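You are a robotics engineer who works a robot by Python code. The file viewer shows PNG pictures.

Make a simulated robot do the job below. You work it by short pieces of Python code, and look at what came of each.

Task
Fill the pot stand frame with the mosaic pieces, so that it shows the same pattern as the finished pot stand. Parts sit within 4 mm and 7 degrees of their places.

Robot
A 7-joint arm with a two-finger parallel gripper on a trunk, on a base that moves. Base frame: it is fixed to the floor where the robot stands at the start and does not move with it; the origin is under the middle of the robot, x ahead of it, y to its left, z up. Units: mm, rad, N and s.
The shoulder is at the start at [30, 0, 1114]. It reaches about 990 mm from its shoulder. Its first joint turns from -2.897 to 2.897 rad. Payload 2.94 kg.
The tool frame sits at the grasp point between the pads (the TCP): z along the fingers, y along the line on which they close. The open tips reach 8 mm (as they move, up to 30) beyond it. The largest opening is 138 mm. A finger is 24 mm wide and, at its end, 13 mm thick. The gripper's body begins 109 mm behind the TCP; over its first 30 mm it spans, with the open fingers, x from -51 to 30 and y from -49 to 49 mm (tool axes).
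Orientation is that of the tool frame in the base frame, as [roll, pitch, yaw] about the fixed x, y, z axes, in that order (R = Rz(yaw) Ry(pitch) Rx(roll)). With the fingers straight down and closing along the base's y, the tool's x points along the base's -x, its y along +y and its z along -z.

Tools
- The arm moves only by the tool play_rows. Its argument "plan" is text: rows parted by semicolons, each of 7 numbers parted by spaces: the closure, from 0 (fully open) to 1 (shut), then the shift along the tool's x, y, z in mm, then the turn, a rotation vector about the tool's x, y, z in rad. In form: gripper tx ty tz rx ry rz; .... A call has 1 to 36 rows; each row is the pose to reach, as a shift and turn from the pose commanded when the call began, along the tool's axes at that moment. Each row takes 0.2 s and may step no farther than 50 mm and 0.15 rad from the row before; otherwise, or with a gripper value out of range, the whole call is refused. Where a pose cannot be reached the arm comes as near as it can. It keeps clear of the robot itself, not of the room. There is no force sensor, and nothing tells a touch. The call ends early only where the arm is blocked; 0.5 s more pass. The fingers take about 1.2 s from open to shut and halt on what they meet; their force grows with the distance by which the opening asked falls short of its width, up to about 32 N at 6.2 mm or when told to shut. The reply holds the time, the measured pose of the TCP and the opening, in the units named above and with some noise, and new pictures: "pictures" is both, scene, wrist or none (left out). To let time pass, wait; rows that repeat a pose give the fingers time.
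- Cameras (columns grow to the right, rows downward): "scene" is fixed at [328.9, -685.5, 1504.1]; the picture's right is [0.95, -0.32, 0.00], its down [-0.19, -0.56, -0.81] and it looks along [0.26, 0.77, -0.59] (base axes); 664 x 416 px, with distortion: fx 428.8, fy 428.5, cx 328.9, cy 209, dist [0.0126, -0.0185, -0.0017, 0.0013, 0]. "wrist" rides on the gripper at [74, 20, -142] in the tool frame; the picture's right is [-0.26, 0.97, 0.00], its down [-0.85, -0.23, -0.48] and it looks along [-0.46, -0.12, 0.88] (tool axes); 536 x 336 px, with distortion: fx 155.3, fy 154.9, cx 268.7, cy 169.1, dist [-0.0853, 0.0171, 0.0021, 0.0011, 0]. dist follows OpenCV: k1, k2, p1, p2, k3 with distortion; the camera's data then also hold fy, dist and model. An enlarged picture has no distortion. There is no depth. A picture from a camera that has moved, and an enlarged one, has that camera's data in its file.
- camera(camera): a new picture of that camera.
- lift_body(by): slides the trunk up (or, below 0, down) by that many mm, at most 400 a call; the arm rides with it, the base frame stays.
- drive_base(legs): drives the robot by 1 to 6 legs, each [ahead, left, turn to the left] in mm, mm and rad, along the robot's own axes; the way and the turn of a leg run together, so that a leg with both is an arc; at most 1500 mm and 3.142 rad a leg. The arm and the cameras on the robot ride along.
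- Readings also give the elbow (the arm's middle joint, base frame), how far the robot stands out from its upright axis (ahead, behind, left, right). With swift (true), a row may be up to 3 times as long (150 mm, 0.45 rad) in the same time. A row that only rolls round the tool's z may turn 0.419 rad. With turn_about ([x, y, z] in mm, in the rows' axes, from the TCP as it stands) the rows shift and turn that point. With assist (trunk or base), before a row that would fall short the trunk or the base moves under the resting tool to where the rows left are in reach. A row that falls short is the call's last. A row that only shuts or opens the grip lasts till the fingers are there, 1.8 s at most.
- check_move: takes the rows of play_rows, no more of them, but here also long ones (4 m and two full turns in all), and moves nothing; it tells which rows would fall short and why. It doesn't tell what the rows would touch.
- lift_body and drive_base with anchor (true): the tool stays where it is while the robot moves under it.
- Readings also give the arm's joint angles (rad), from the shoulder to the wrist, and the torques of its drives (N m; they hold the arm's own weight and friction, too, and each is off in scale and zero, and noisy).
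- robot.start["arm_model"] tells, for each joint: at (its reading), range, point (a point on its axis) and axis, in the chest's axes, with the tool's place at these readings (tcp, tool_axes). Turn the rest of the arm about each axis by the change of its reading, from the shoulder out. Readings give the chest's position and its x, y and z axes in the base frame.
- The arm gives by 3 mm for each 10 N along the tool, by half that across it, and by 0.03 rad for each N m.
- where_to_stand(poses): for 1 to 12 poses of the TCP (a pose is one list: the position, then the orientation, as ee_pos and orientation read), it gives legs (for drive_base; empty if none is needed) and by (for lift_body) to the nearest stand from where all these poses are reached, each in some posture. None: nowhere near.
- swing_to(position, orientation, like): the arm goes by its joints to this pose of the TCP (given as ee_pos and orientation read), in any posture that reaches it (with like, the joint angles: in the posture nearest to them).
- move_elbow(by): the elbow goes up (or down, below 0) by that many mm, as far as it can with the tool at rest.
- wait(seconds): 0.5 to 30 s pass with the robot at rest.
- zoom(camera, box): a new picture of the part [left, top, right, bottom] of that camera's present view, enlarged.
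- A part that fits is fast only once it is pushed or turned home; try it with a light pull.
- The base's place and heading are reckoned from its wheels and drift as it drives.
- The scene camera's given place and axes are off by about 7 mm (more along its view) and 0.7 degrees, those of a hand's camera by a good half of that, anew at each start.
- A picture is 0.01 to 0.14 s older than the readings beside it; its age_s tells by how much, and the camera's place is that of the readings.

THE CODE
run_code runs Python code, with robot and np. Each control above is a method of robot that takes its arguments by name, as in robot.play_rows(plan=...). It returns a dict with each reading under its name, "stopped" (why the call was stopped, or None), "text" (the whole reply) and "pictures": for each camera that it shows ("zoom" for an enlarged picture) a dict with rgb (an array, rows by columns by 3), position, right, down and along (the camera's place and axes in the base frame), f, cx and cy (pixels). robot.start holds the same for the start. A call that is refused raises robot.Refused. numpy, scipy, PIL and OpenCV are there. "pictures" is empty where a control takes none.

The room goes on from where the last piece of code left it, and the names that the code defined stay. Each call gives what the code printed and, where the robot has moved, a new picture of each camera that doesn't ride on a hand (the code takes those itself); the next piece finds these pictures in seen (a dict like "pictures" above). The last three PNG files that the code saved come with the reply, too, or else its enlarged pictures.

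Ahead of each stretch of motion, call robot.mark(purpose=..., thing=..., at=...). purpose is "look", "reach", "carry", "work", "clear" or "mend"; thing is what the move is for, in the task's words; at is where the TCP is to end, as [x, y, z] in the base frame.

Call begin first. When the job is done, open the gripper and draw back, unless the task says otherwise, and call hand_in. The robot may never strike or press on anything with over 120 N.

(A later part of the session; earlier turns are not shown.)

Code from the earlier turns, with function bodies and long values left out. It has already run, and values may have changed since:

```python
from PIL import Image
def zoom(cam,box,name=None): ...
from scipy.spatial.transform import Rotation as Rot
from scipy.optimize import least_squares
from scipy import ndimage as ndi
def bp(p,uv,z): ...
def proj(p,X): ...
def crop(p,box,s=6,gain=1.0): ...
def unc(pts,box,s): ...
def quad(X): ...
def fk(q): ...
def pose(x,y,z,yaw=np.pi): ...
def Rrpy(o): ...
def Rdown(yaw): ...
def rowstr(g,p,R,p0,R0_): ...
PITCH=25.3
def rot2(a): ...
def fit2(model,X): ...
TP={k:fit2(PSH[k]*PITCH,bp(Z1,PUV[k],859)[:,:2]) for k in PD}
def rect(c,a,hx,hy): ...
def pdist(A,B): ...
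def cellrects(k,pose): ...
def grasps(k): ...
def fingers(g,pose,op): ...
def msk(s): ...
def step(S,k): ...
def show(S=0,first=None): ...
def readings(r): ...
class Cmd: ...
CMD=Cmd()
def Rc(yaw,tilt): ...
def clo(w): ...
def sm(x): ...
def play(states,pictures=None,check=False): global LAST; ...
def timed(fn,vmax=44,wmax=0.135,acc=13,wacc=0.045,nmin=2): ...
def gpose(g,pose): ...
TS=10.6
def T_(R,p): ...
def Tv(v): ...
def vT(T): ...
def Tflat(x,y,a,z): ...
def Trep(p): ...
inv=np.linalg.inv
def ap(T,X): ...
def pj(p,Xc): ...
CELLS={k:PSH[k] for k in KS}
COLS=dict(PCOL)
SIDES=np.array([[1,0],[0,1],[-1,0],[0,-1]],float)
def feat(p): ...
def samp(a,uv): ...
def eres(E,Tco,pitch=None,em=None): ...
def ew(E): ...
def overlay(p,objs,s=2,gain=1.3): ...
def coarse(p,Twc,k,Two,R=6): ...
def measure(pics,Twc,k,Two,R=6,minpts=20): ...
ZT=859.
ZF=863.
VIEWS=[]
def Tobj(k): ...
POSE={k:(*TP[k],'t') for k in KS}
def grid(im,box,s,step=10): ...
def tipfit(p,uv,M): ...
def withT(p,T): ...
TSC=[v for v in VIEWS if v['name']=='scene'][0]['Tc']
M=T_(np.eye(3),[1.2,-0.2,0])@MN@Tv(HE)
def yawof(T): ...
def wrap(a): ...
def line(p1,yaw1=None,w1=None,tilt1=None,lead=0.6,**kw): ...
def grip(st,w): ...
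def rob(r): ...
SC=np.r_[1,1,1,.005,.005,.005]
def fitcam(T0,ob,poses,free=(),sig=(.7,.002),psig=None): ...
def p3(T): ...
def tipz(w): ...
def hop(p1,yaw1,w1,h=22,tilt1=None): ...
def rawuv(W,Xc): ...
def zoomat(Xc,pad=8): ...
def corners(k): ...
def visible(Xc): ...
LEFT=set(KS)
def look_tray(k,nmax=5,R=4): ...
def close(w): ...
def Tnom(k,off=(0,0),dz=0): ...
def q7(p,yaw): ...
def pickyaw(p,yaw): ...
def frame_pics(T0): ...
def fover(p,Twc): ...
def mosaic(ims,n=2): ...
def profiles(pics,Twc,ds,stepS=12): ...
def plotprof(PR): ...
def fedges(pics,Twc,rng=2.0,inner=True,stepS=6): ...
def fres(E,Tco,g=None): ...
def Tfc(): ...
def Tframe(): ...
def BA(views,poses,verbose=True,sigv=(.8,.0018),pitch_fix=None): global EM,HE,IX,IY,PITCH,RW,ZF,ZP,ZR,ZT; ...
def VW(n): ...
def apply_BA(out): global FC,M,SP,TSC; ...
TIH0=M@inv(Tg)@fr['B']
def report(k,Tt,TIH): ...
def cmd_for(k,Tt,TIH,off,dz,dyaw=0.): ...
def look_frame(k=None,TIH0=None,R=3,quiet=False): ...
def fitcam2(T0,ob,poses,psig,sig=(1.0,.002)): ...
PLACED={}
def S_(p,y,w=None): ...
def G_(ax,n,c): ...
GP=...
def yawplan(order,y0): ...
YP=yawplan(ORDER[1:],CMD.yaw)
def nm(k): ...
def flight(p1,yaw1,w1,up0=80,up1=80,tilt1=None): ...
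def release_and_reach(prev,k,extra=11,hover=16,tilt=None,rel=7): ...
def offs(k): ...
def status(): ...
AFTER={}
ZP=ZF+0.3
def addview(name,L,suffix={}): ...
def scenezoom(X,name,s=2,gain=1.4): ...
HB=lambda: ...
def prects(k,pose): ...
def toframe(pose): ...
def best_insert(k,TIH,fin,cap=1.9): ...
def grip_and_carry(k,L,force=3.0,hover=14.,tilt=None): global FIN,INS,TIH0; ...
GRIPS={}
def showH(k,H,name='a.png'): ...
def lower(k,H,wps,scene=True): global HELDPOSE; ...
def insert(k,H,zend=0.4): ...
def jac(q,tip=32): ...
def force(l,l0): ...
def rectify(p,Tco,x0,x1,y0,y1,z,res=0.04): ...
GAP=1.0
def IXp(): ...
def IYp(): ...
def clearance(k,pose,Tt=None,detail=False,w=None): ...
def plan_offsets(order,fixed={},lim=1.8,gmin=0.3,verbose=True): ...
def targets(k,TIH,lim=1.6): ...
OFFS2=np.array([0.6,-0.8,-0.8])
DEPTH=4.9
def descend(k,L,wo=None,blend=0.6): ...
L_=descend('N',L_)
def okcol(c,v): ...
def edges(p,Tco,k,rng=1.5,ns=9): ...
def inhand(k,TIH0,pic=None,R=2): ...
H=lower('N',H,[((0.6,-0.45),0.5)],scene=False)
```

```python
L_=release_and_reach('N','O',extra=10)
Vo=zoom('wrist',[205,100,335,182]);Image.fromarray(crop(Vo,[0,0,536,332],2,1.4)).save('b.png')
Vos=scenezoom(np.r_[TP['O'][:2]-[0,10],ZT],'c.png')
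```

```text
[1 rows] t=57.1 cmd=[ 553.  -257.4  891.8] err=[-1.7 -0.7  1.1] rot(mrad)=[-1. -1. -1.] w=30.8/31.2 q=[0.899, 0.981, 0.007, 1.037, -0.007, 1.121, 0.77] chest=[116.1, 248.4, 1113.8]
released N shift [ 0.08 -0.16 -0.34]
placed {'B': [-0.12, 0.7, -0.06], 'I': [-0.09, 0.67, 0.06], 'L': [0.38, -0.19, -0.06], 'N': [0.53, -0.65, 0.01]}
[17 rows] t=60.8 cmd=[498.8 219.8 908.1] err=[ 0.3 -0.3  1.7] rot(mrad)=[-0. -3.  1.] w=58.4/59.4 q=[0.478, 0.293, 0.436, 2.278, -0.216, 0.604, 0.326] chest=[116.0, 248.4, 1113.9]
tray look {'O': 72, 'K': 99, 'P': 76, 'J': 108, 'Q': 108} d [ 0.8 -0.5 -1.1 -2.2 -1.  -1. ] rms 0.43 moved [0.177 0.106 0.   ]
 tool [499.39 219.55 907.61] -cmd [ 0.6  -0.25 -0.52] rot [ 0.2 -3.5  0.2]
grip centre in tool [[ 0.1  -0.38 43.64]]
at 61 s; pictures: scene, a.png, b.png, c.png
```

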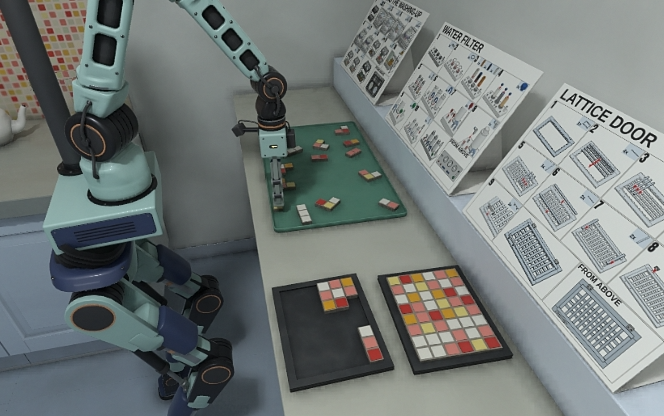

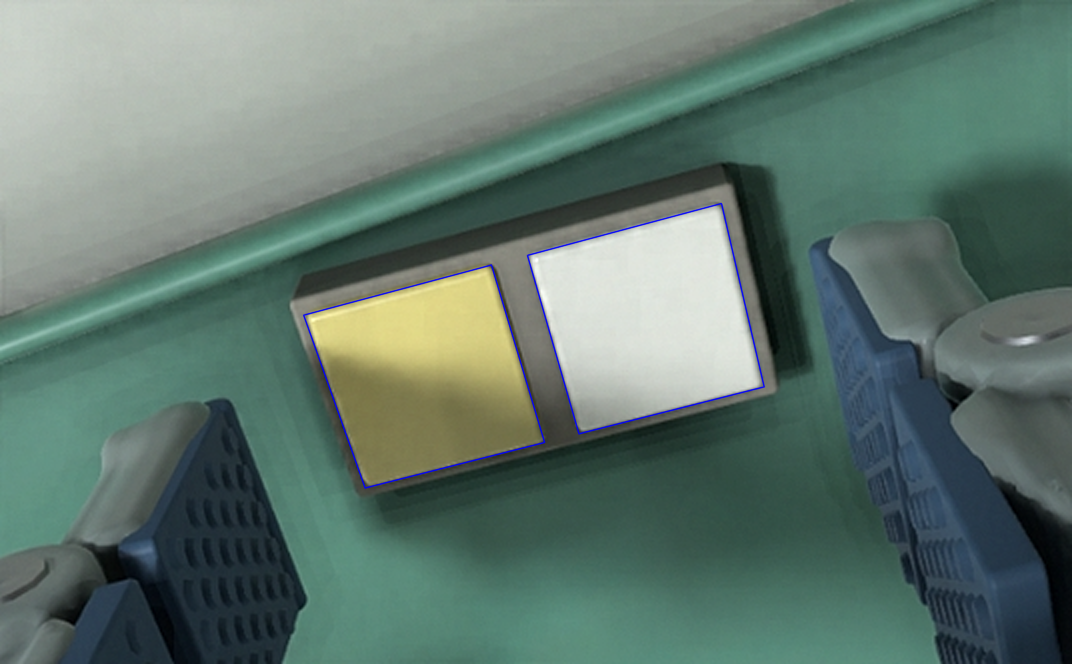

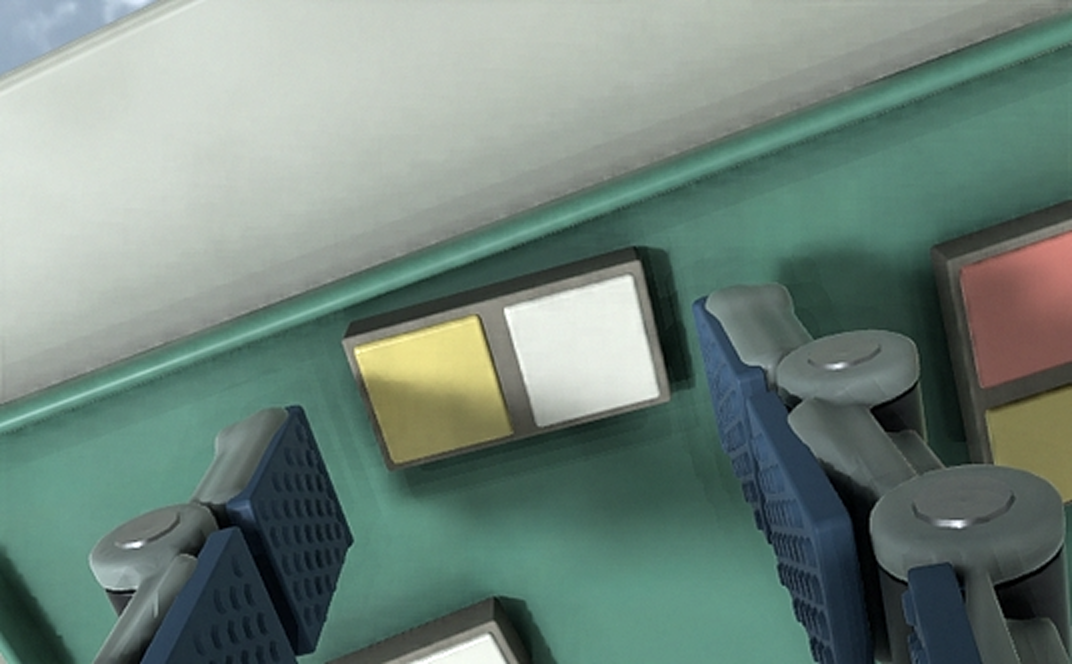

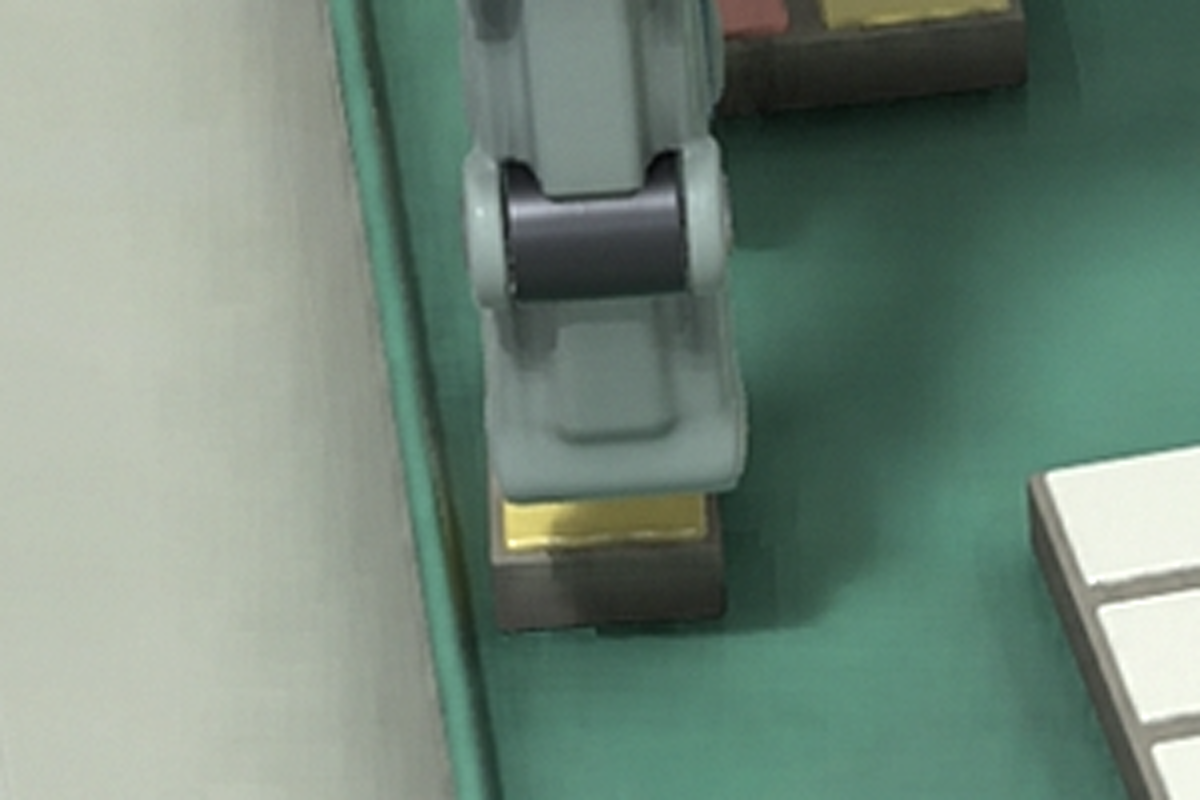

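```python
pw=withT(L_['pics']['O'],L_['T']);ps=withT(Vos,TSC)
for z in (858,860,862,864,866):
    a=bp(pw,unc([(0,340),(915,0)],[0,0],2),z)[:,:2];b=bp(ps,unc([(343,0),(472,800)],[182,107],4),z)[:,:2]
    f=lambda L,y: L[0,0]+(y-L[0,1])*(L[1,0]-L[0,0])/(L[1,1]-L[0,1])
    print(z,[round(f(a,y),1) for y in(190,250)],[round(f(b,y),1) for y in(190,250)])
g=GP['O'];print([r.round(1).tolist() for r in fingers(g,TP['O'],5)])
```

```text
858 [np.float64(472.6), np.float64(479.9)] [np.float64(472.6), np.float64(480.1)]
860 [np.float64(472.2), np.float64(479.5)] [np.float64(472.5), np.float64(480.0)]
862 [np.float64(471.8), np.float64(479.0)] [np.float64(472.4), np.float64(479.9)]
864 [np.float64(471.3), np.float64(478.6)] [np.float64(472.3), np.float64(479.8)]
866 [np.float64(470.9), np.float64(478.1)] [np.float64(472.2), np.float64(479.7)]
[[[496.4, 263.5], [492.7, 245.8], [516.2, 240.9], [519.9, 258.5]], [[482.6, 197.5], [478.9, 179.9], [502.4, 175.0], [506.0, 192.6]]]
at 61 s; pictures: none, as the robot has not moved
```

```python
L_=descend('O',L_)
```

```text
[4 rows] t=61.9 cmd=[498.8 219.7 887.7] err=[-1.1 -1.7 -0.2] rot(mrad)=[ 1. -2. -1.] w=58.4/59.4 q=[0.483, 0.354, 0.442, 2.29, -0.288, 0.545, 0.389] chest=[116.0, 248.6, 1114.8]
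tray look {'O': 72, 'K': 100, 'P': 84, 'J': 104, 'Q': 92} d [ 0.5 -0.4 -0.6 -3.3 -1.4 -0.4] rms 0.49 moved [-0.132  0.036  0.   ]
 tool [499.3  218.72 885.76] -cmd [ 0.51 -1.   -1.94] rot [ 0.7 -2.8 -1.4]
grip centre in tool [ 0.22  0.47 21.8 ] depth 6.03
at 62 s; pictures: scene, a.png, b.png
```

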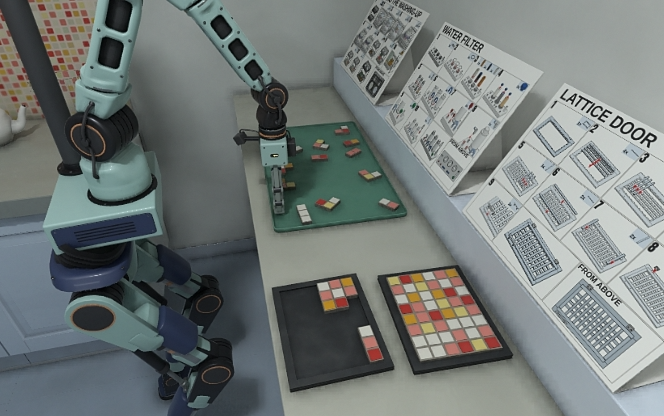

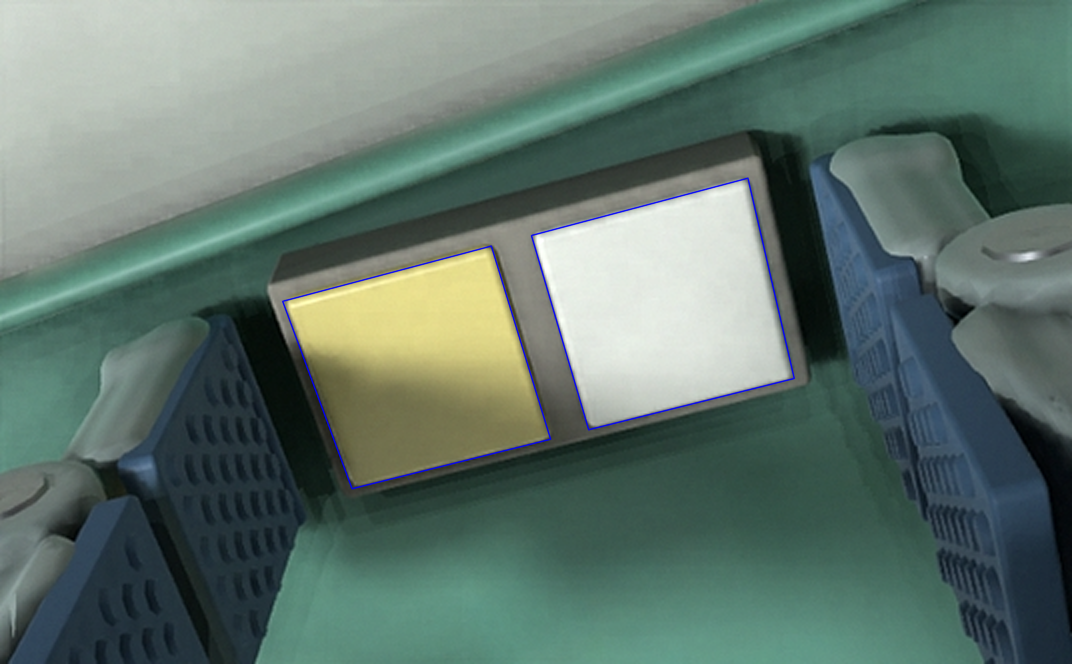

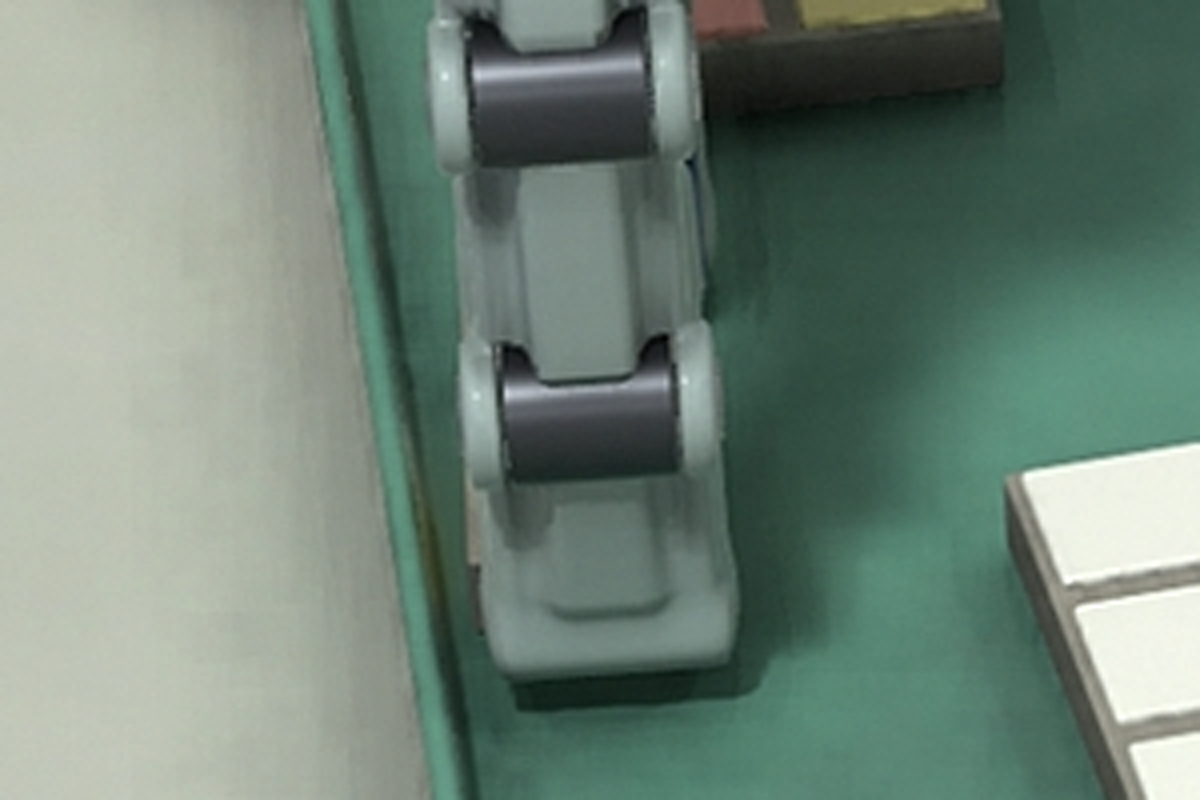

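```python
def grip_and_carry(k,L,force=3.0,hover=14.,tilt=None,dmax=5.7,dmin=4.3,xtol=1.3):
    global TIH0,FIN,INS
    g=GP[k];gc=ap(inv(L['Tt'])@L['Tp'],np.r_[g['c'],0])[0];dep=tipz(g['w'])-gc[2]
    robot.mark(purpose='reach',thing=nm(k),at=CMD.p.tolist())
    if not(dmin<dep<dmax) or abs(gc[0])>xtol:
        play([S_(CMD.p+L['Tt'][:3,:3]@[gc[0]*0.6,gc[1]*0.6,(DEPTH-dep)*0.8 if not(dmin<dep<dmax) else 0],CMD.yaw,g['w']+5)])
    r=close(g['w']-force)
    L=look_tray(k);TIH0=inv(L['Tt'])@L['Tp'];gc=ap(TIH0,np.r_[g['c'],0])[0];GRIPS[k]=L
    print('gripped: centre',gc.round(2),'depth',round(tipz(g['w'])-gc[2],2),'width',r['gripper_width'])
    if abs(r['gripper_width']-g['w'])>1.8 or abs(gc[1])>0.8: print('GRIP?');Image.fromarray(overlay(L['pics'][k],[(k,inv(L['T'])@L['Tp'])],2,1.4)).save('a.png');return None
    LEFT.discard(k);FIN,INS=targets(k,TIH0)
    Td=Tnom(k,INS,hover+ZP-ZF)@inv(TIH0);y1=YP[k][1]+wrap(yawof(Td)-YP[k][1]);p1=Td[:3,3]-OFFS2
    t1=None
    if tilt: t1=Rot.from_matrix(Td[:3,:3]@Rdown(y1).T).as_rotvec()
    st=flight(p1,y1,CMD.w,85,70,t1);ck=play(st,check=True)
    if 'every row' not in ck: print(ck);return None
    robot.mark(purpose='carry',thing=nm(k),at=p1.tolist());play(st)
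    H=look_frame(k,TIH0);showH(k,H)
    return H
OFFS2=np.array([0.2,-0.9,-0.6])
H=grip_and_carry('O',L_,dmax=7.5)
```

```text
[1 rows] t=62.7 cmd=[498.8 219.7 887.7] err=[-1.2 -1.7 -0.1] rot(mrad)=[ 1. -3. -1.] w=49.8/46.4 q=[0.483, 0.354, 0.442, 2.29, -0.288, 0.545, 0.389] chest=[115.9, 248.7, 1114.8]
tray look {'O': 72, 'K': 108, 'P': 73, 'J': 101, 'Q': 92} d [ 0.6 -0.3 -0.6 -3.  -1.7 -0.6] rms 0.51 moved [-0.067 -0.398 -0.   ]
 tool [499.27 218.78 885.85] -cmd [ 0.47 -0.93 -1.84] rot [ 0.4 -2.6 -1.3]
gripped: centre [ 0.16  0.02 21.89] depth 5.94 width 49.8
x {'Q': 1.64, 'R': 1.8, 'M': 0.97, 'C': 0.97, 'D': 1.47, 'J': 1.47, 'H': 1.33, 'A': 1.38, 'G': 1.38}
y {'F': 1.07, 'C': 1.8, 'E': 1.07, 'K': 1.58, 'A': 1.07, 'G': 1.8}
final [ 1.08 -0.28] {'L': 0.26} insert [-1.39 -0.31] {'L': 2.74}
[28 rows] t=68.6 cmd=[ 482.  -135.8  904.8] err=[ 1.3 -2.   1.4] rot(mrad)=[-3.  1.  2.] w=49.8/46.4 q=[0.681, 0.614, -0.227, 1.717, 0.171, 0.826, 2.246] chest=[115.8, 248.8, 1115.1]
frame look {'#': 109, 'B': 72, 'I': 108, 'L': 108, 'N': 108} d [-1.  -0.6 -0.1 -2.1  0.4 -0. ] rms 0.52 moved {'B': [-0.15, -0.22, -0.34], 'N': [-0.38, 0.23, 3.22]}
 tool [ 483.11 -137.05  904.53] -cmd [ 1.15 -1.22 -0.23] rot [-6.   3.9  0.7]
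in hand 64 change [-0.25 -0.06  0.1   3.42 -0.22  2.7 ] rms 0.67 yaw -4.2
piece vs place [-0.38 -0.91 14.84] rot mrad [-5.1  4.3  3.4]
at 69 s; pictures: scene, a.png
```

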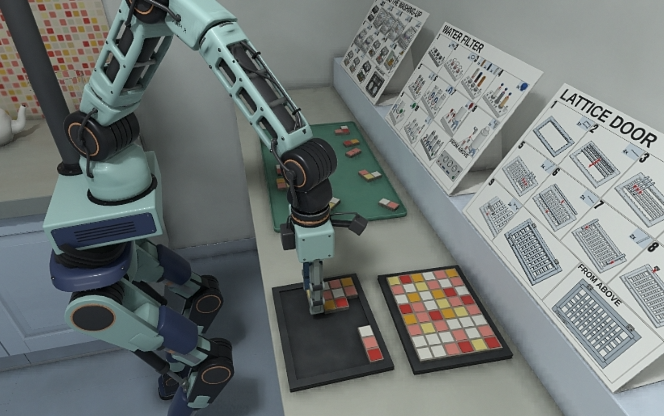

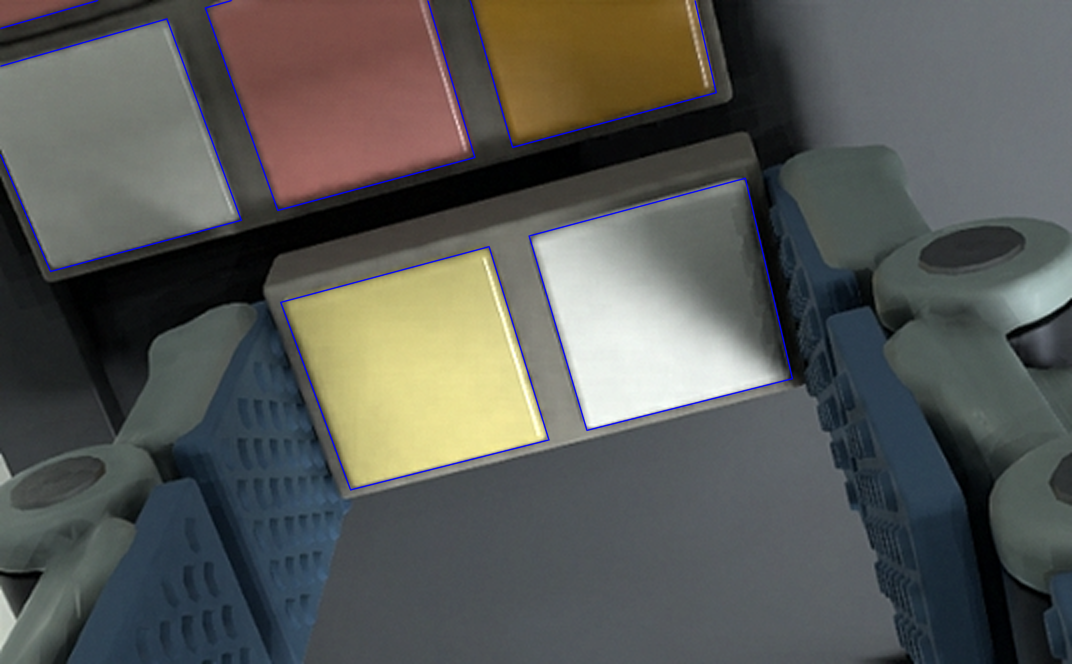

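```python
def blended(H,b=0.5):
    H2=dict(H);T=H['Tt'].copy();T[:3,3]+=b*(OFFS2-(T[:3,3]-CMD.p));H2['Tt']=T;return H2
H=lower('O',blended(H),[((-1.4,-0.3),12.3),((-1.4,-0.3),8.5),((-1.2,-0.3),4.5),((-0.8,-0.3),2.2),((-0.4,-0.3),1.4)],scene=False)
```

```text
[5 rows] t=69.7 cmd=[ 482.5 -135.4  891.9] err=[ 0.5 -1.3  1.9] rot(mrad)=[-0.  1. -1.] w=49.8/46.4 q=[0.686, 0.637, -0.222, 1.724, 0.183, 0.801, 2.241] chest=[115.9, 248.7, 1115.1]
frame look {'#': 109, 'B': 72, 'I': 108, 'L': 108, 'N': 108} d [-1.  -1.5  0.  -1.9  0.   0.1] rms 0.51 moved {'B': [-0.21, -0.24, 0.33], 'N': [-0.38, 0.26, 3.69]}
 tool [ 482.38 -136.56  891.51] -cmd [-0.1  -1.19 -0.38] rot [-1.7  1.9 -0.7]
in hand 64 change [-0.24 -0.04  0.08  3.1  -0.27  2.72] rms 0.66 yaw -4.3
piece vs place [-1.14 -0.4   1.81] rot mrad [-0.6  2.4 -1.5]
asked [-0.4 -0.3] 1.4 got [-1.14 -0.4   1.43] gaps {'L': 2.5} torque [0.08, -16.35, -1.31, -5.76]
at 70 s; pictures: scene, a.png
```

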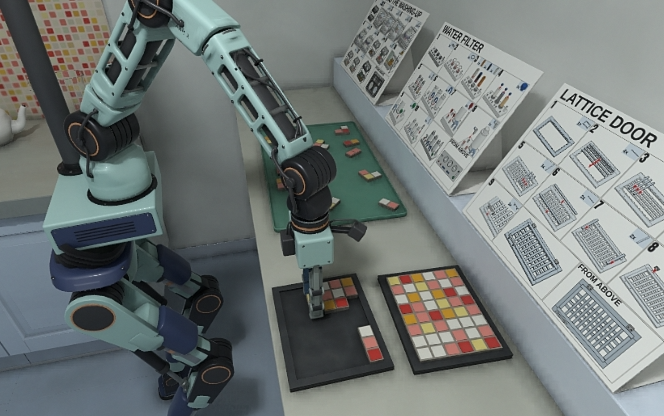

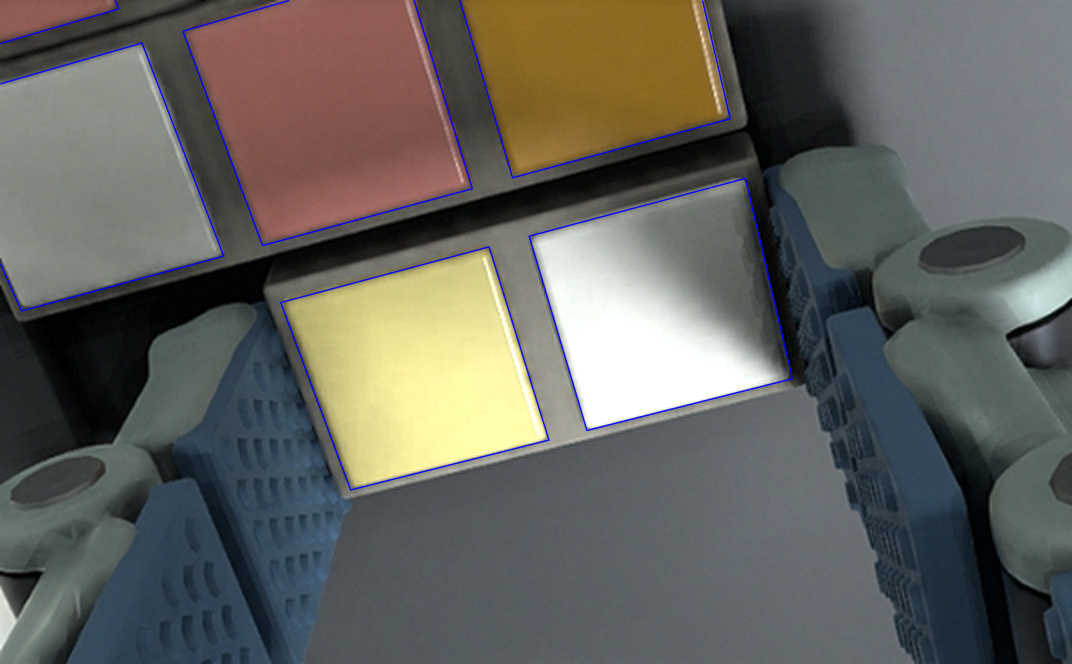

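```python
H=lower('O',H,[((0.85,-0.3),0.5)],scene=False)
def good(H,fin,tol=0.75): return np.abs(H['d'][:2]-fin).max()<tol and H['d'][2]-(ZP-ZF)<1.5
if good(H,np.array([0.85,-0.3])):
    addview('O_set',H,{j:j+'p' for j in PLACED})
    L_=release_and_reach('O','P',extra=12)
    L_=descend('P',L_)
```

```text
[1 rows] t=70.2 cmd=[ 484.5 -135.5  891. ] err=[-0.7 -1.2  0.7] rot(mrad)=[-0.  1. -2.] w=49.8/46.4 q=[0.684, 0.642, -0.222, 1.717, 0.185, 0.801, 2.243] chest=[116.0, 248.6, 1115.1]
frame look {'#': 112, 'B': 72, 'I': 106, 'L': 108, 'N': 108} d [ 0.2 -0.9 -0.7 -2.8  1.7 -0.1] rms 0.52 moved {'N': [-0.41, 0.28, 3.03]}
 tool [ 484.43 -137.08  890.36] -cmd [-0.03 -1.63 -0.6 ] rot [-1.5  2.3 -2.8]
in hand 64 change [-0.23  0.08  0.02  0.34 -0.31  1.24] rms 0.32 yaw -2.8
piece vs place [ 0.83 -0.73  0.59] rot mrad [-0.4 -0.  -3.6]
asked [ 0.85 -0.3 ] 0.5 got [ 0.83 -0.73  0.21] gaps {'L': 0.48, 'fL': 2.95} torque [-0.47, -16.26, -1.58, -6.24]
[1 rows] t=70.8 cmd=[ 484.5 -135.5  891. ] err=[-0.8 -1.1  0.8] rot(mrad)=[-0.  1. -2.] w=56.1/56.4 q=[0.684, 0.642, -0.222, 1.719, 0.185, 0.801, 2.243] chest=[115.9, 248.7, 1115.1]
released O shift [ 0.03  0.07 -1.59]
placed {'B': [-0.12, 0.7, -0.06], 'I': [-0.09, 0.67, 0.06], 'L': [0.38, -0.19, -0.06], 'N': [0.53, -0.65, 0.01], 'O': [0.87, -0.65, -0.3]}
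[18 rows] t=74.9 cmd=[547.5 158.5 909.1] err=[-1.5 -0.6  0.3] rot(mrad)=[-3. -0.  1.] w=35.9/36.2 q=[0.365, 0.391, 0.164, 2.086, -0.103, 0.672, 1.485] chest=[115.9, 248.6, 1114.7]
tray look {'P': 108, 'Q': 108, 'R': 72} d [-0.2 -0.6  0.4 -1.7 -1.8 -1.8] rms 0.7 moved [ 0.494 -0.359  0.004]
 tool [547.82 156.44 907.1 ] -cmd [ 0.32 -2.07 -2.01] rot [-2.1  0.7  0.2]
grip centre in tool [[ 1.13  0.66 43.14]]
[4 rows] t=76.0 cmd=[548.2 158.7 888.4] err=[ 0.9 -0.8 -0.6] rot(mrad)=[-3. -0. -3.] w=35.9/36.2 q=[0.349, 0.44, 0.152, 2.091, -0.113, 0.618, 1.499] chest=[115.9, 248.7, 1114.7]
tray look {'P': 100, 'Q': 104, 'R': 72} d [ 1.4 -0.8  1.1 -2.2 -2.7 -1.8] rms 0.74 moved [-0.273 -0.192  0.001]
 tool [549.67 157.97 886.19] -cmd [ 1.52 -0.78 -2.17] rot [-4.   2.1 -3.7]
grip centre in tool [-0.7  -1.35 22.24] depth 5.66
at 76 s; pictures: scene, a.png, b.png
```

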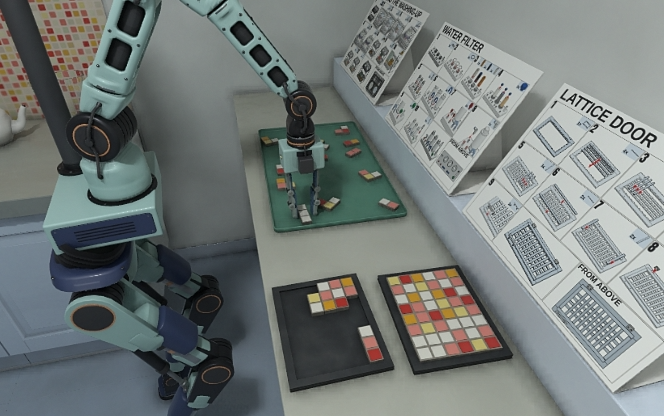

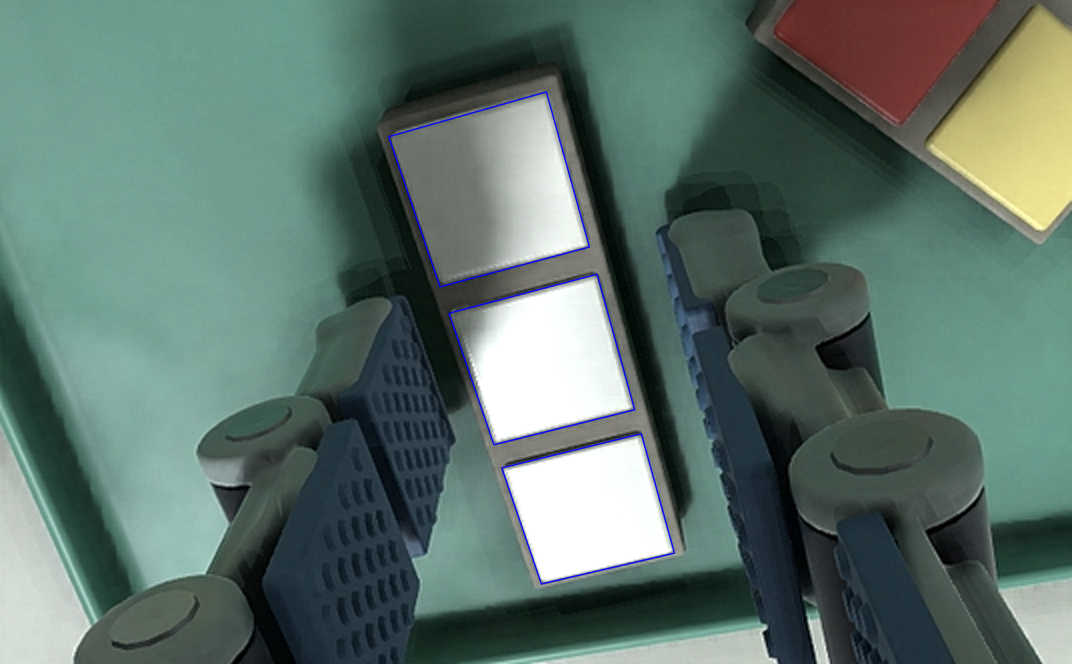

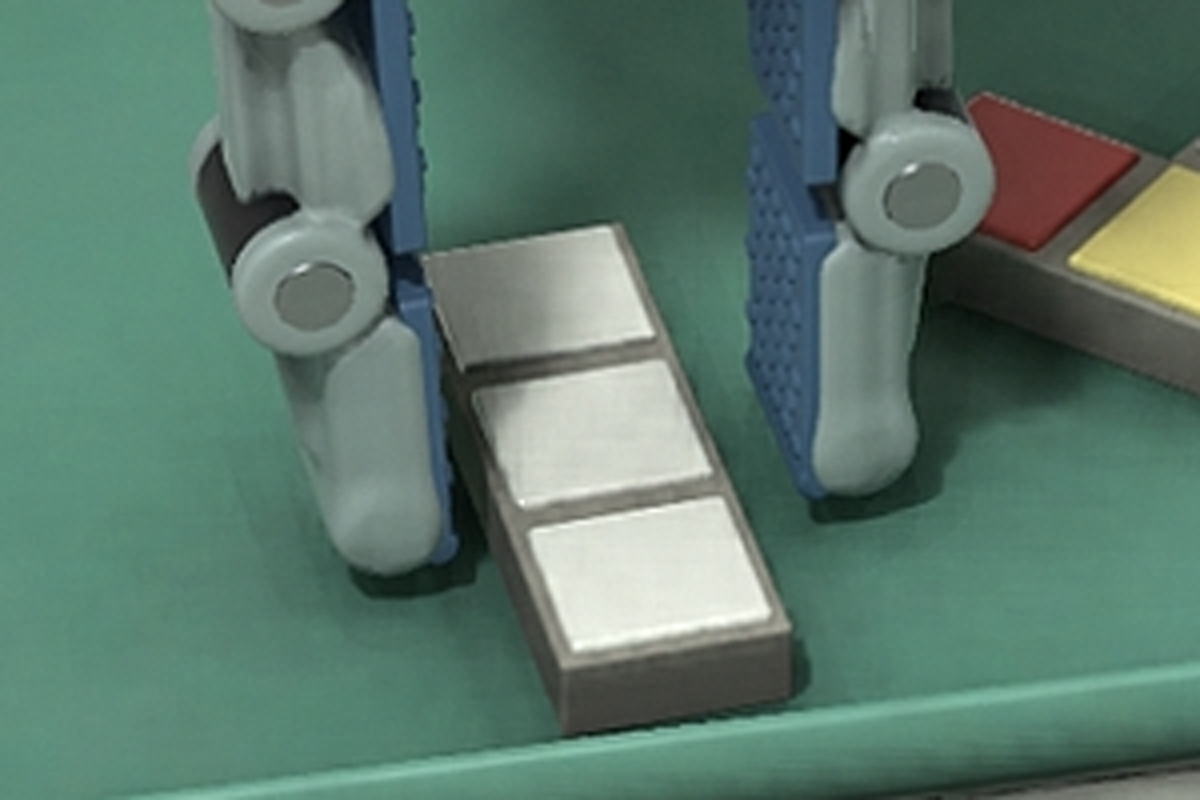

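```python
H=grip_and_carry('P',L_,dmax=7.5,hover=11)
if H: H=lower('P',blended(H),[(INS,9.3),(INS,5.5),(INS*0.7+FIN*0.3,2.8),(INS*0.45+FIN*0.55,1.4)],scene=False)
```

```text
[1 rows] t=76.6 cmd=[548.2 158.7 888.4] err=[ 1.  -0.7 -0.6] rot(mrad)=[-3. -0. -3.] w=24.8/21.2 q=[0.349, 0.44, 0.152, 2.091, -0.113, 0.618, 1.499] chest=[115.9, 248.7, 1114.7]
tray look {'P': 89, 'Q': 106, 'R': 72} d [ 1.3 -0.8  1.3 -2.  -2.3 -1.6] rms 0.75 moved [ 1.406 -0.03  -0.001]
 tool [549.69 158.01 886.07] -cmd [ 1.53 -0.74 -2.3 ] rot [-4.1  1.3 -3.6]
gripped: centre [-0.7   0.   22.11] depth 5.79 width 24.8
x {'Q': 1.64, 'R': 1.8, 'M': 0.97, 'C': 0.97, 'D': 1.36, 'J': 1.36, 'H': 1.33, 'A': 1.38, 'G': 1.38}
y {'F': 0.97, 'C': 1.8, 'E': 1.25, 'K': 1.68, 'A': 0.97, 'G': 1.8}
final [-0.75  0.1 ] {'-x': 0.1} insert [1.89 0.19] {'-x': 2.74}
[17 rows] t=80.4 cmd=[ 452.5 -246.5  902. ] err=[ 1.4 -2.6  2.5] rot(mrad)=[-2.  6. -3.] w=24.8/21.2 q=[1.218, 0.803, 0.326, 1.396, -0.286, 0.99, -0.733] chest=[115.9, 248.6, 1114.7]
frame look {'#': 85, 'B': 72, 'I': 108, 'L': 108, 'N': 84, 'O': 72} d [-0.2  0.4  0.7  0.2  0.6  0.2] rms 0.45 moved {}
 tool [ 454.75 -248.01  902.3 ] -cmd [ 2.28 -1.48  0.32] rot [-1.5  5.  -5. ]
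in hand 98 change [-0.12 -0.03  0.12 -0.73 -1.93 -4.2 ] rms 0.53 yaw 0.9
piece vs place [ 3.69 -0.25 12.41] rot mrad [-1.5  7.1 -9.2]
[4 rows] t=81.5 cmd=[ 450.3 -246.1  891.8] err=[0.7 0.1 2.8] rot(mrad)=[-4.  4. -4.] w=24.8/21.2 q=[1.223, 0.81, 0.323, 1.415, -0.29, 0.962, -0.74] chest=[115.9, 248.7, 1114.7]
frame look {'#': 74, 'B': 72, 'I': 108, 'L': 108, 'N': 85, 'O': 72} d [ 0.5  0.7  0.1  0.5 -1.1 -0.1] rms 0.52 moved {'B': [-0.2, -0.25, 0.99]}
 tool [ 451.48 -246.46  892.62] -cmd [ 1.17 -0.31  0.82] rot [-2.7  5.5 -5.6]
in hand 98 change [-0.11 -0.03  0.1  -0.75 -1.85 -4.41] rms 0.51 yaw 1.1
piece vs place [0.29 0.99 2.72] rot mrad [-2.8  7.5 -0.8]
asked [0.44 0.14] 1.4 got [0.29 0.99 2.34] gaps {'-x': 1.13} torque [0.34, -19.15, 2.48, -6.38]
at 82 s; pictures: scene, a.png
```

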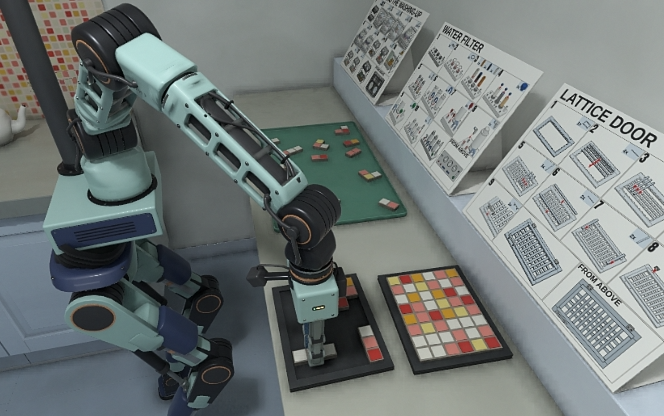

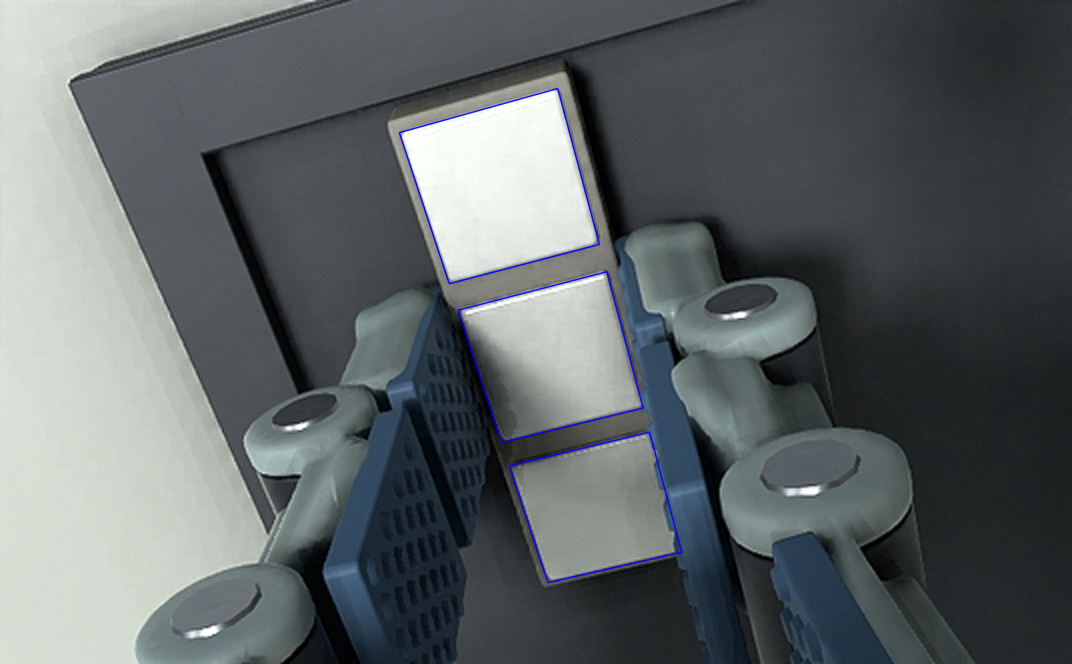

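```python
H=lower('P',H,[((-0.65,0.1),0.5)],scene=False)
if good(H,np.array([-0.65,0.1]),0.6):
    addview('P_set',H,{j:j+'p' for j in PLACED})
    L_=release_and_reach('P','F')
    L_=descend('F',L_)
```

```text
[1 rows] t=82.0 cmd=[ 449.3 -246.9  890. ] err=[ 0.3 -1.1  3.3] rot(mrad)=[-2.  4. -5.] w=24.8/21.2 q=[1.223, 0.813, 0.323, 1.414, -0.29, 0.962, -0.744] chest=[115.9, 248.7, 1114.7]
frame look {'#': 70, 'B': 71, 'I': 108, 'L': 108, 'N': 82, 'O': 72} d [ 1.8  1.1 -0.7 -0.7 -1.1 -0.7] rms 0.51 moved {'B': [-0.21, -0.29, 1.32]}
 tool [ 451.07 -247.42  890.96] -cmd [ 1.78 -0.47  0.99] rot [-1.5  4.3 -6. ]
in hand 98 change [-0.12 -0.02  0.1  -0.66 -2.11 -4.15] rms 0.51 yaw 0.8
piece vs place [-0.01  0.03  1.06] rot mrad [-1.4  6.2 -0.1]
asked [-0.65  0.1 ] 0.5 got [-0.01  0.03  0.68] gaps {'-x': 0.84} torque [0.57, -18.03, 2.39, -6.35]
at 82 s; pictures: scene, a.png
```

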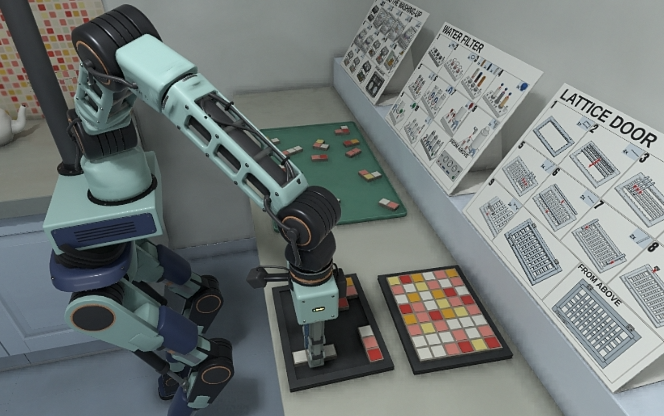

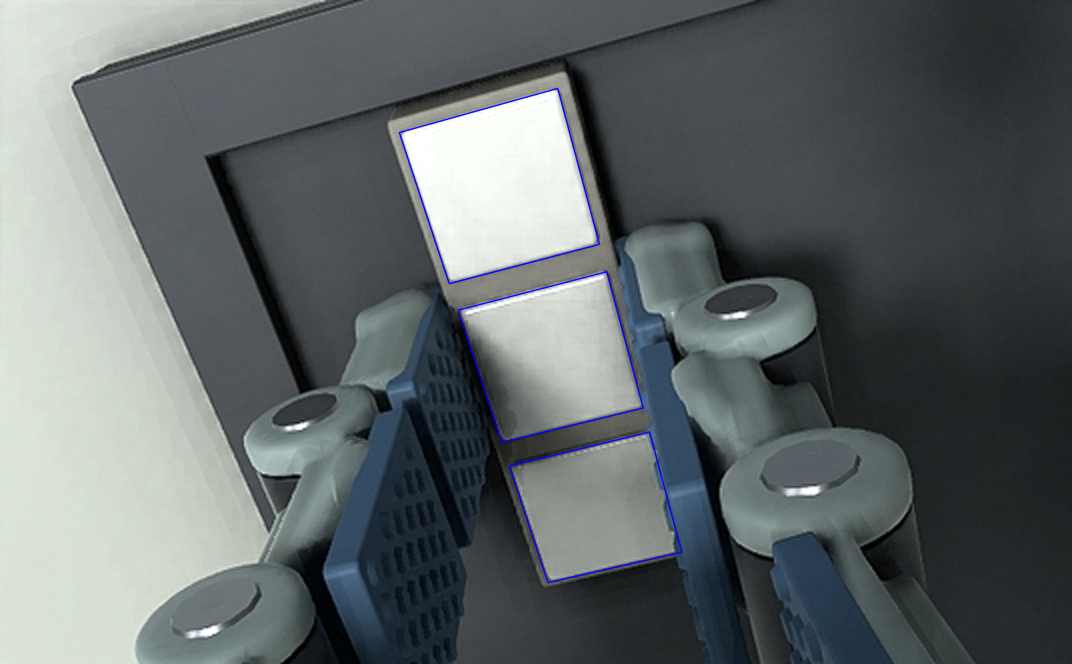

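```python
addview('P_set',H,{j:j+'p' for j in PLACED})
OFFS=np.array([0.7,-0.9,-1.4])
L_=release_and_reach('P','F')
L_=descend('F',L_)
```

```text
[1 rows] t=82.7 cmd=[ 449.3 -246.9  890. ] err=[ 1.1 -0.4  2.2] rot(mrad)=[-0.  5.  3.] w=30.6/31.2 q=[1.225, 0.815, 0.325, 1.414, -0.291, 0.958, -0.75] chest=[115.9, 248.7, 1114.7]
released P shift [ 0.16 -0.2   2.72]
placed {'B': [-0.12, 0.7, -0.06], 'I': [-0.09, 0.67, 0.06], 'L': [0.38, -0.19, -0.06], 'N': [0.53, -0.65, 0.01], 'O': [0.87, -0.65, -0.3], 'P': [0.17, -0.09, 0.15]}
[23 rows] t=87.8 cmd=[599.2 489.6 905. ] err=[ 0.2  0.3 -0.8] rot(mrad)=[ 1. -1. -0.] w=85.3/85.6 q=[-0.215, 0.635, 0.365, 1.712, -0.286, 0.845, 1.937] chest=[115.1, 248.9, 1113.6]
tray look {'F': 108, 'A': 108, 'D': 71, 'H': 63, 'J': 64} d [ 0.5 -0.3 -0.7 -2.9 -0.7 -0.6] rms 0.51 moved [0.069 0.07  0.005]
 tool [600.02 488.18 902.91] -cmd [ 0.86 -1.44 -2.07] rot [-0.9 -0.4  0.1]
grip centre in tool [[ 0.77  0.1  38.95]]
[4 rows] t=88.9 cmd=[599.1 490.  886.2] err=[-0.3 -1.  -0.2] rot(mrad)=[ 1. -0. -5.] w=85.3/85.6 q=[-0.229, 0.665, 0.351, 1.721, -0.297, 0.806, 1.948] chest=[115.2, 249.0, 1113.6]
tray look {'F': 107, 'A': 108, 'D': 72, 'H': 62, 'J': 66} d [ 0.1 -1.4 -0.7 -3.4 -1.  -0.1] rms 0.56 moved [ 0.025 -0.087  0.001]
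 tool [599.14 489.37 884.84] -cmd [ 0.04 -0.68 -1.33] rot [-1.1  0.1 -5. ]
grip centre in tool [-0.71  0.54 20.88] depth 4.56
at 89 s; pictures: scene, a.png, b.png
```

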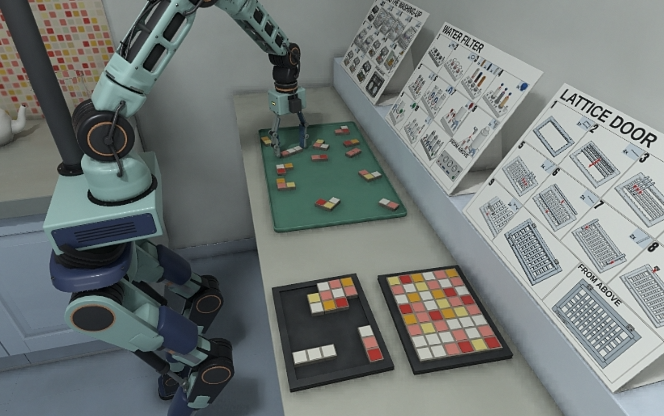

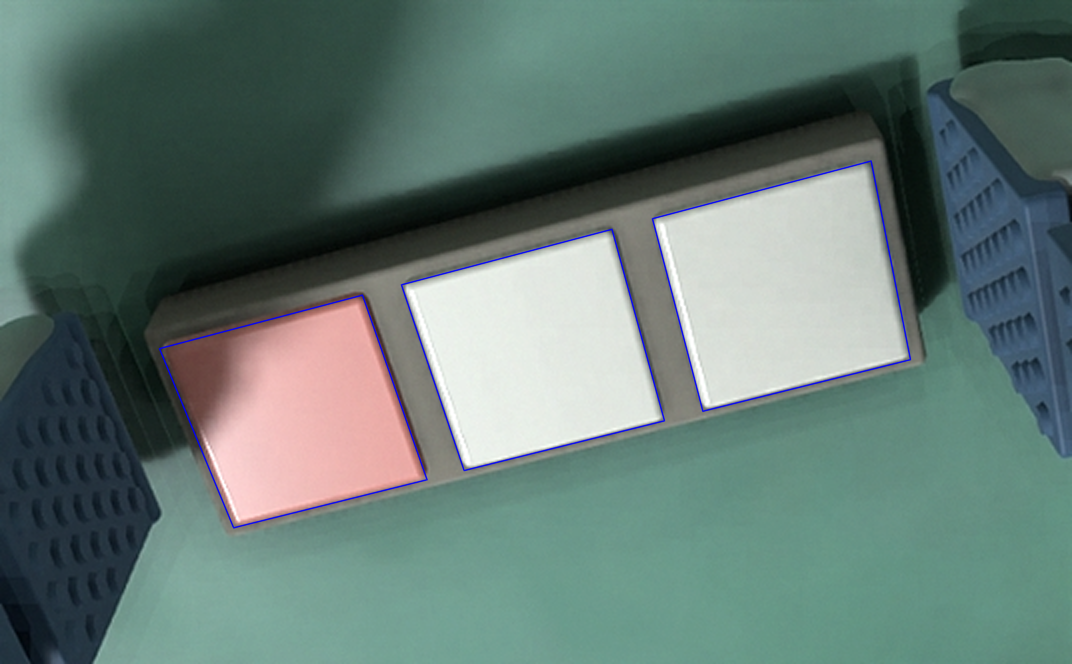

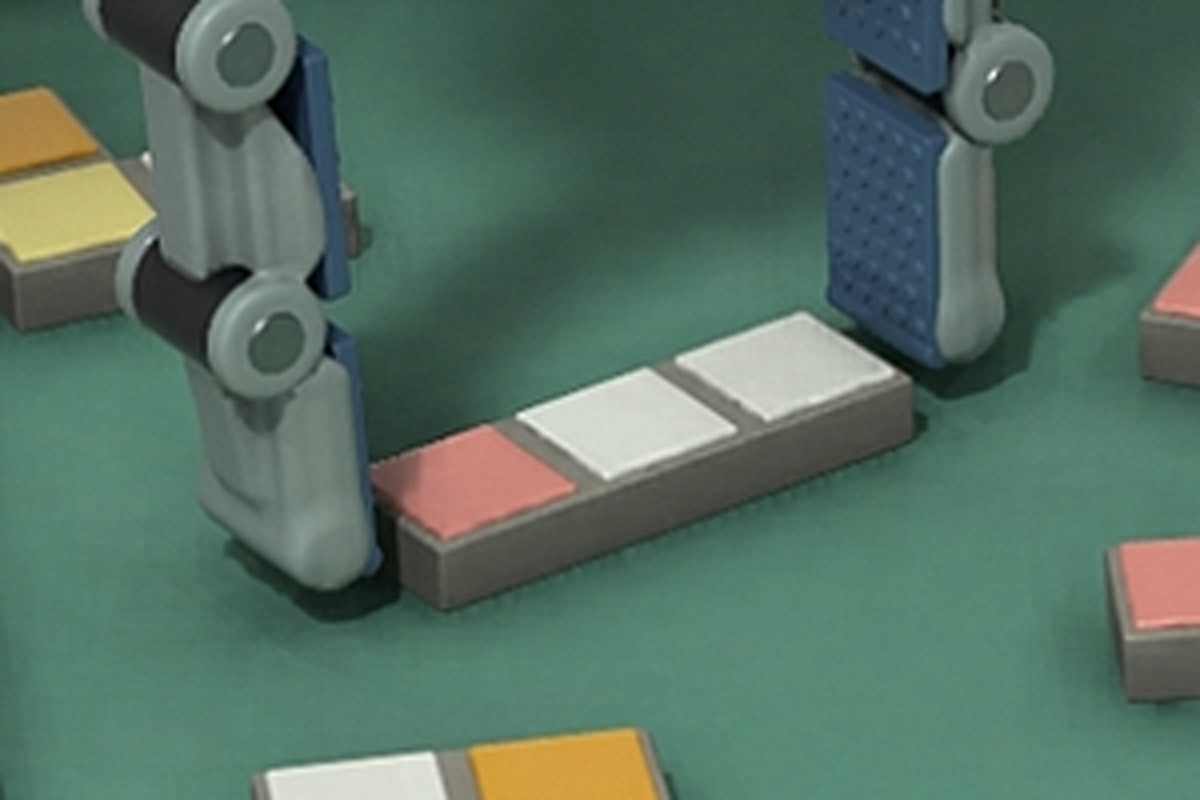

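```python
addview('N_rel',AFTER['N'],{j:j+'p' for j in PLACED});addview('L_rel',AFTER['L'],{j:j+'p' for j in PLACED});addview('P_rel',AFTER['P'],{j:j+'p' for j in PLACED})
for j in PLACED: POSE[j+'p']=(*PLACED[j],'p')
out=BA(VIEWS,POSE,sigv=(1.0,.002));apply_BA(out)
for j in PLACED: PLACED[j]=out[j+'p']
status()
for g in GP.values(): g['w']=g['n']*PITCH-GAP
L_=look_tray('F');TP['F']=p3(L_['Tp']);print(ap(inv(L_['Tt'])@L_['Tp'],np.r_[GP['F']['c'],0]))
```

```text
it 9 rms 0.37 HE [ 2.01  5.98  3.13 -1.27 -0.27  1.26] sd [0.38 0.33 0.18 0.58 0.7  0.96]
pitch,zt,zf [ 25.189 863.766 867.853] [0.023 0.355 0.355] odo [ 2.8  1.1 -0.2]
EM [-0.12 -0.08 -0.09 -0.11 -0.15  0.86  0.89  0.89  0.87  0.34  0.17  0.21  0.24  0.17  0.13]
inner 152.56652823327644 202.9615539437525 rw 13.439501585976988 zr 861.9055915872088 zp 868.1552702759155
start [ 0.  -0.6  1.2 -0.2 -0.1  0.1]
stand [ 0.1 -0.5  0.5  0.7  1.2  0.9]
B [ 0.7 -0.3  0.7  0.9 -1.1 -0.2]
scene [-0.5 -2.9 -2.4 -3.1 -1.9  0. ]
B_low [-0.4  0.7  0.3 -0.9  0.6 -0.2]
B_hover [ 0.8 -0.6 -0.2  0.9 -0.4 -0.8]
B_grip [-1.   0.8 -0.4  0.1 -0.8  0.2]
I_hover [-0.7  0.4 -0.7  0.7 -0.1  1.2]
B_rel [-0.1  0.8 -0.3  1.2  0.   1.5]
O_set [ 0.4 -0.1 -0.3 -1.7  1.7 -0.5]
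P_set [ 1.4  0.9 -0.4 -0.6 -0.3 -0.2]
N_rel [-0.2 -1.2 -0.4 -1.4 -0.8 -0.5]
L_rel [-1.4  0.7  0.7 -0.7  0.1  0.3]
P_rel [ 0.4 -0.6 -1.2  0.8 -0.  -1.6]
tip offsets [[0.11, -1.49, 1.41], [0.24, -1.44, 0.71]]
placed {'B': [-0.21, 0.58, -0.05], 'I': [-0.09, 0.62, -0.09], 'L': [0.39, -0.31, -0.07], 'N': [0.35, -0.54, 0.1], 'O': [0.83, -0.58, -0.41], 'P': [0.13, -0.11, 0.2]}
tray look {'F': 107, 'A': 108, 'D': 72, 'H': 62, 'J': 66} d [ 0.  -1.3 -0.5 -2.9 -1.1  0.2] rms 0.56 moved [ 0.105 -0.008  0.007]
 tool [599.07 489.49 884.59] -cmd [-0.03 -0.56 -1.58] rot [-0.7  0.  -5.2]
[[-0.70233687  0.5380145  20.82558649]]
at 89 s; pictures: 698_zoom.png, 699_zoom.png, 700_zoom.png
```

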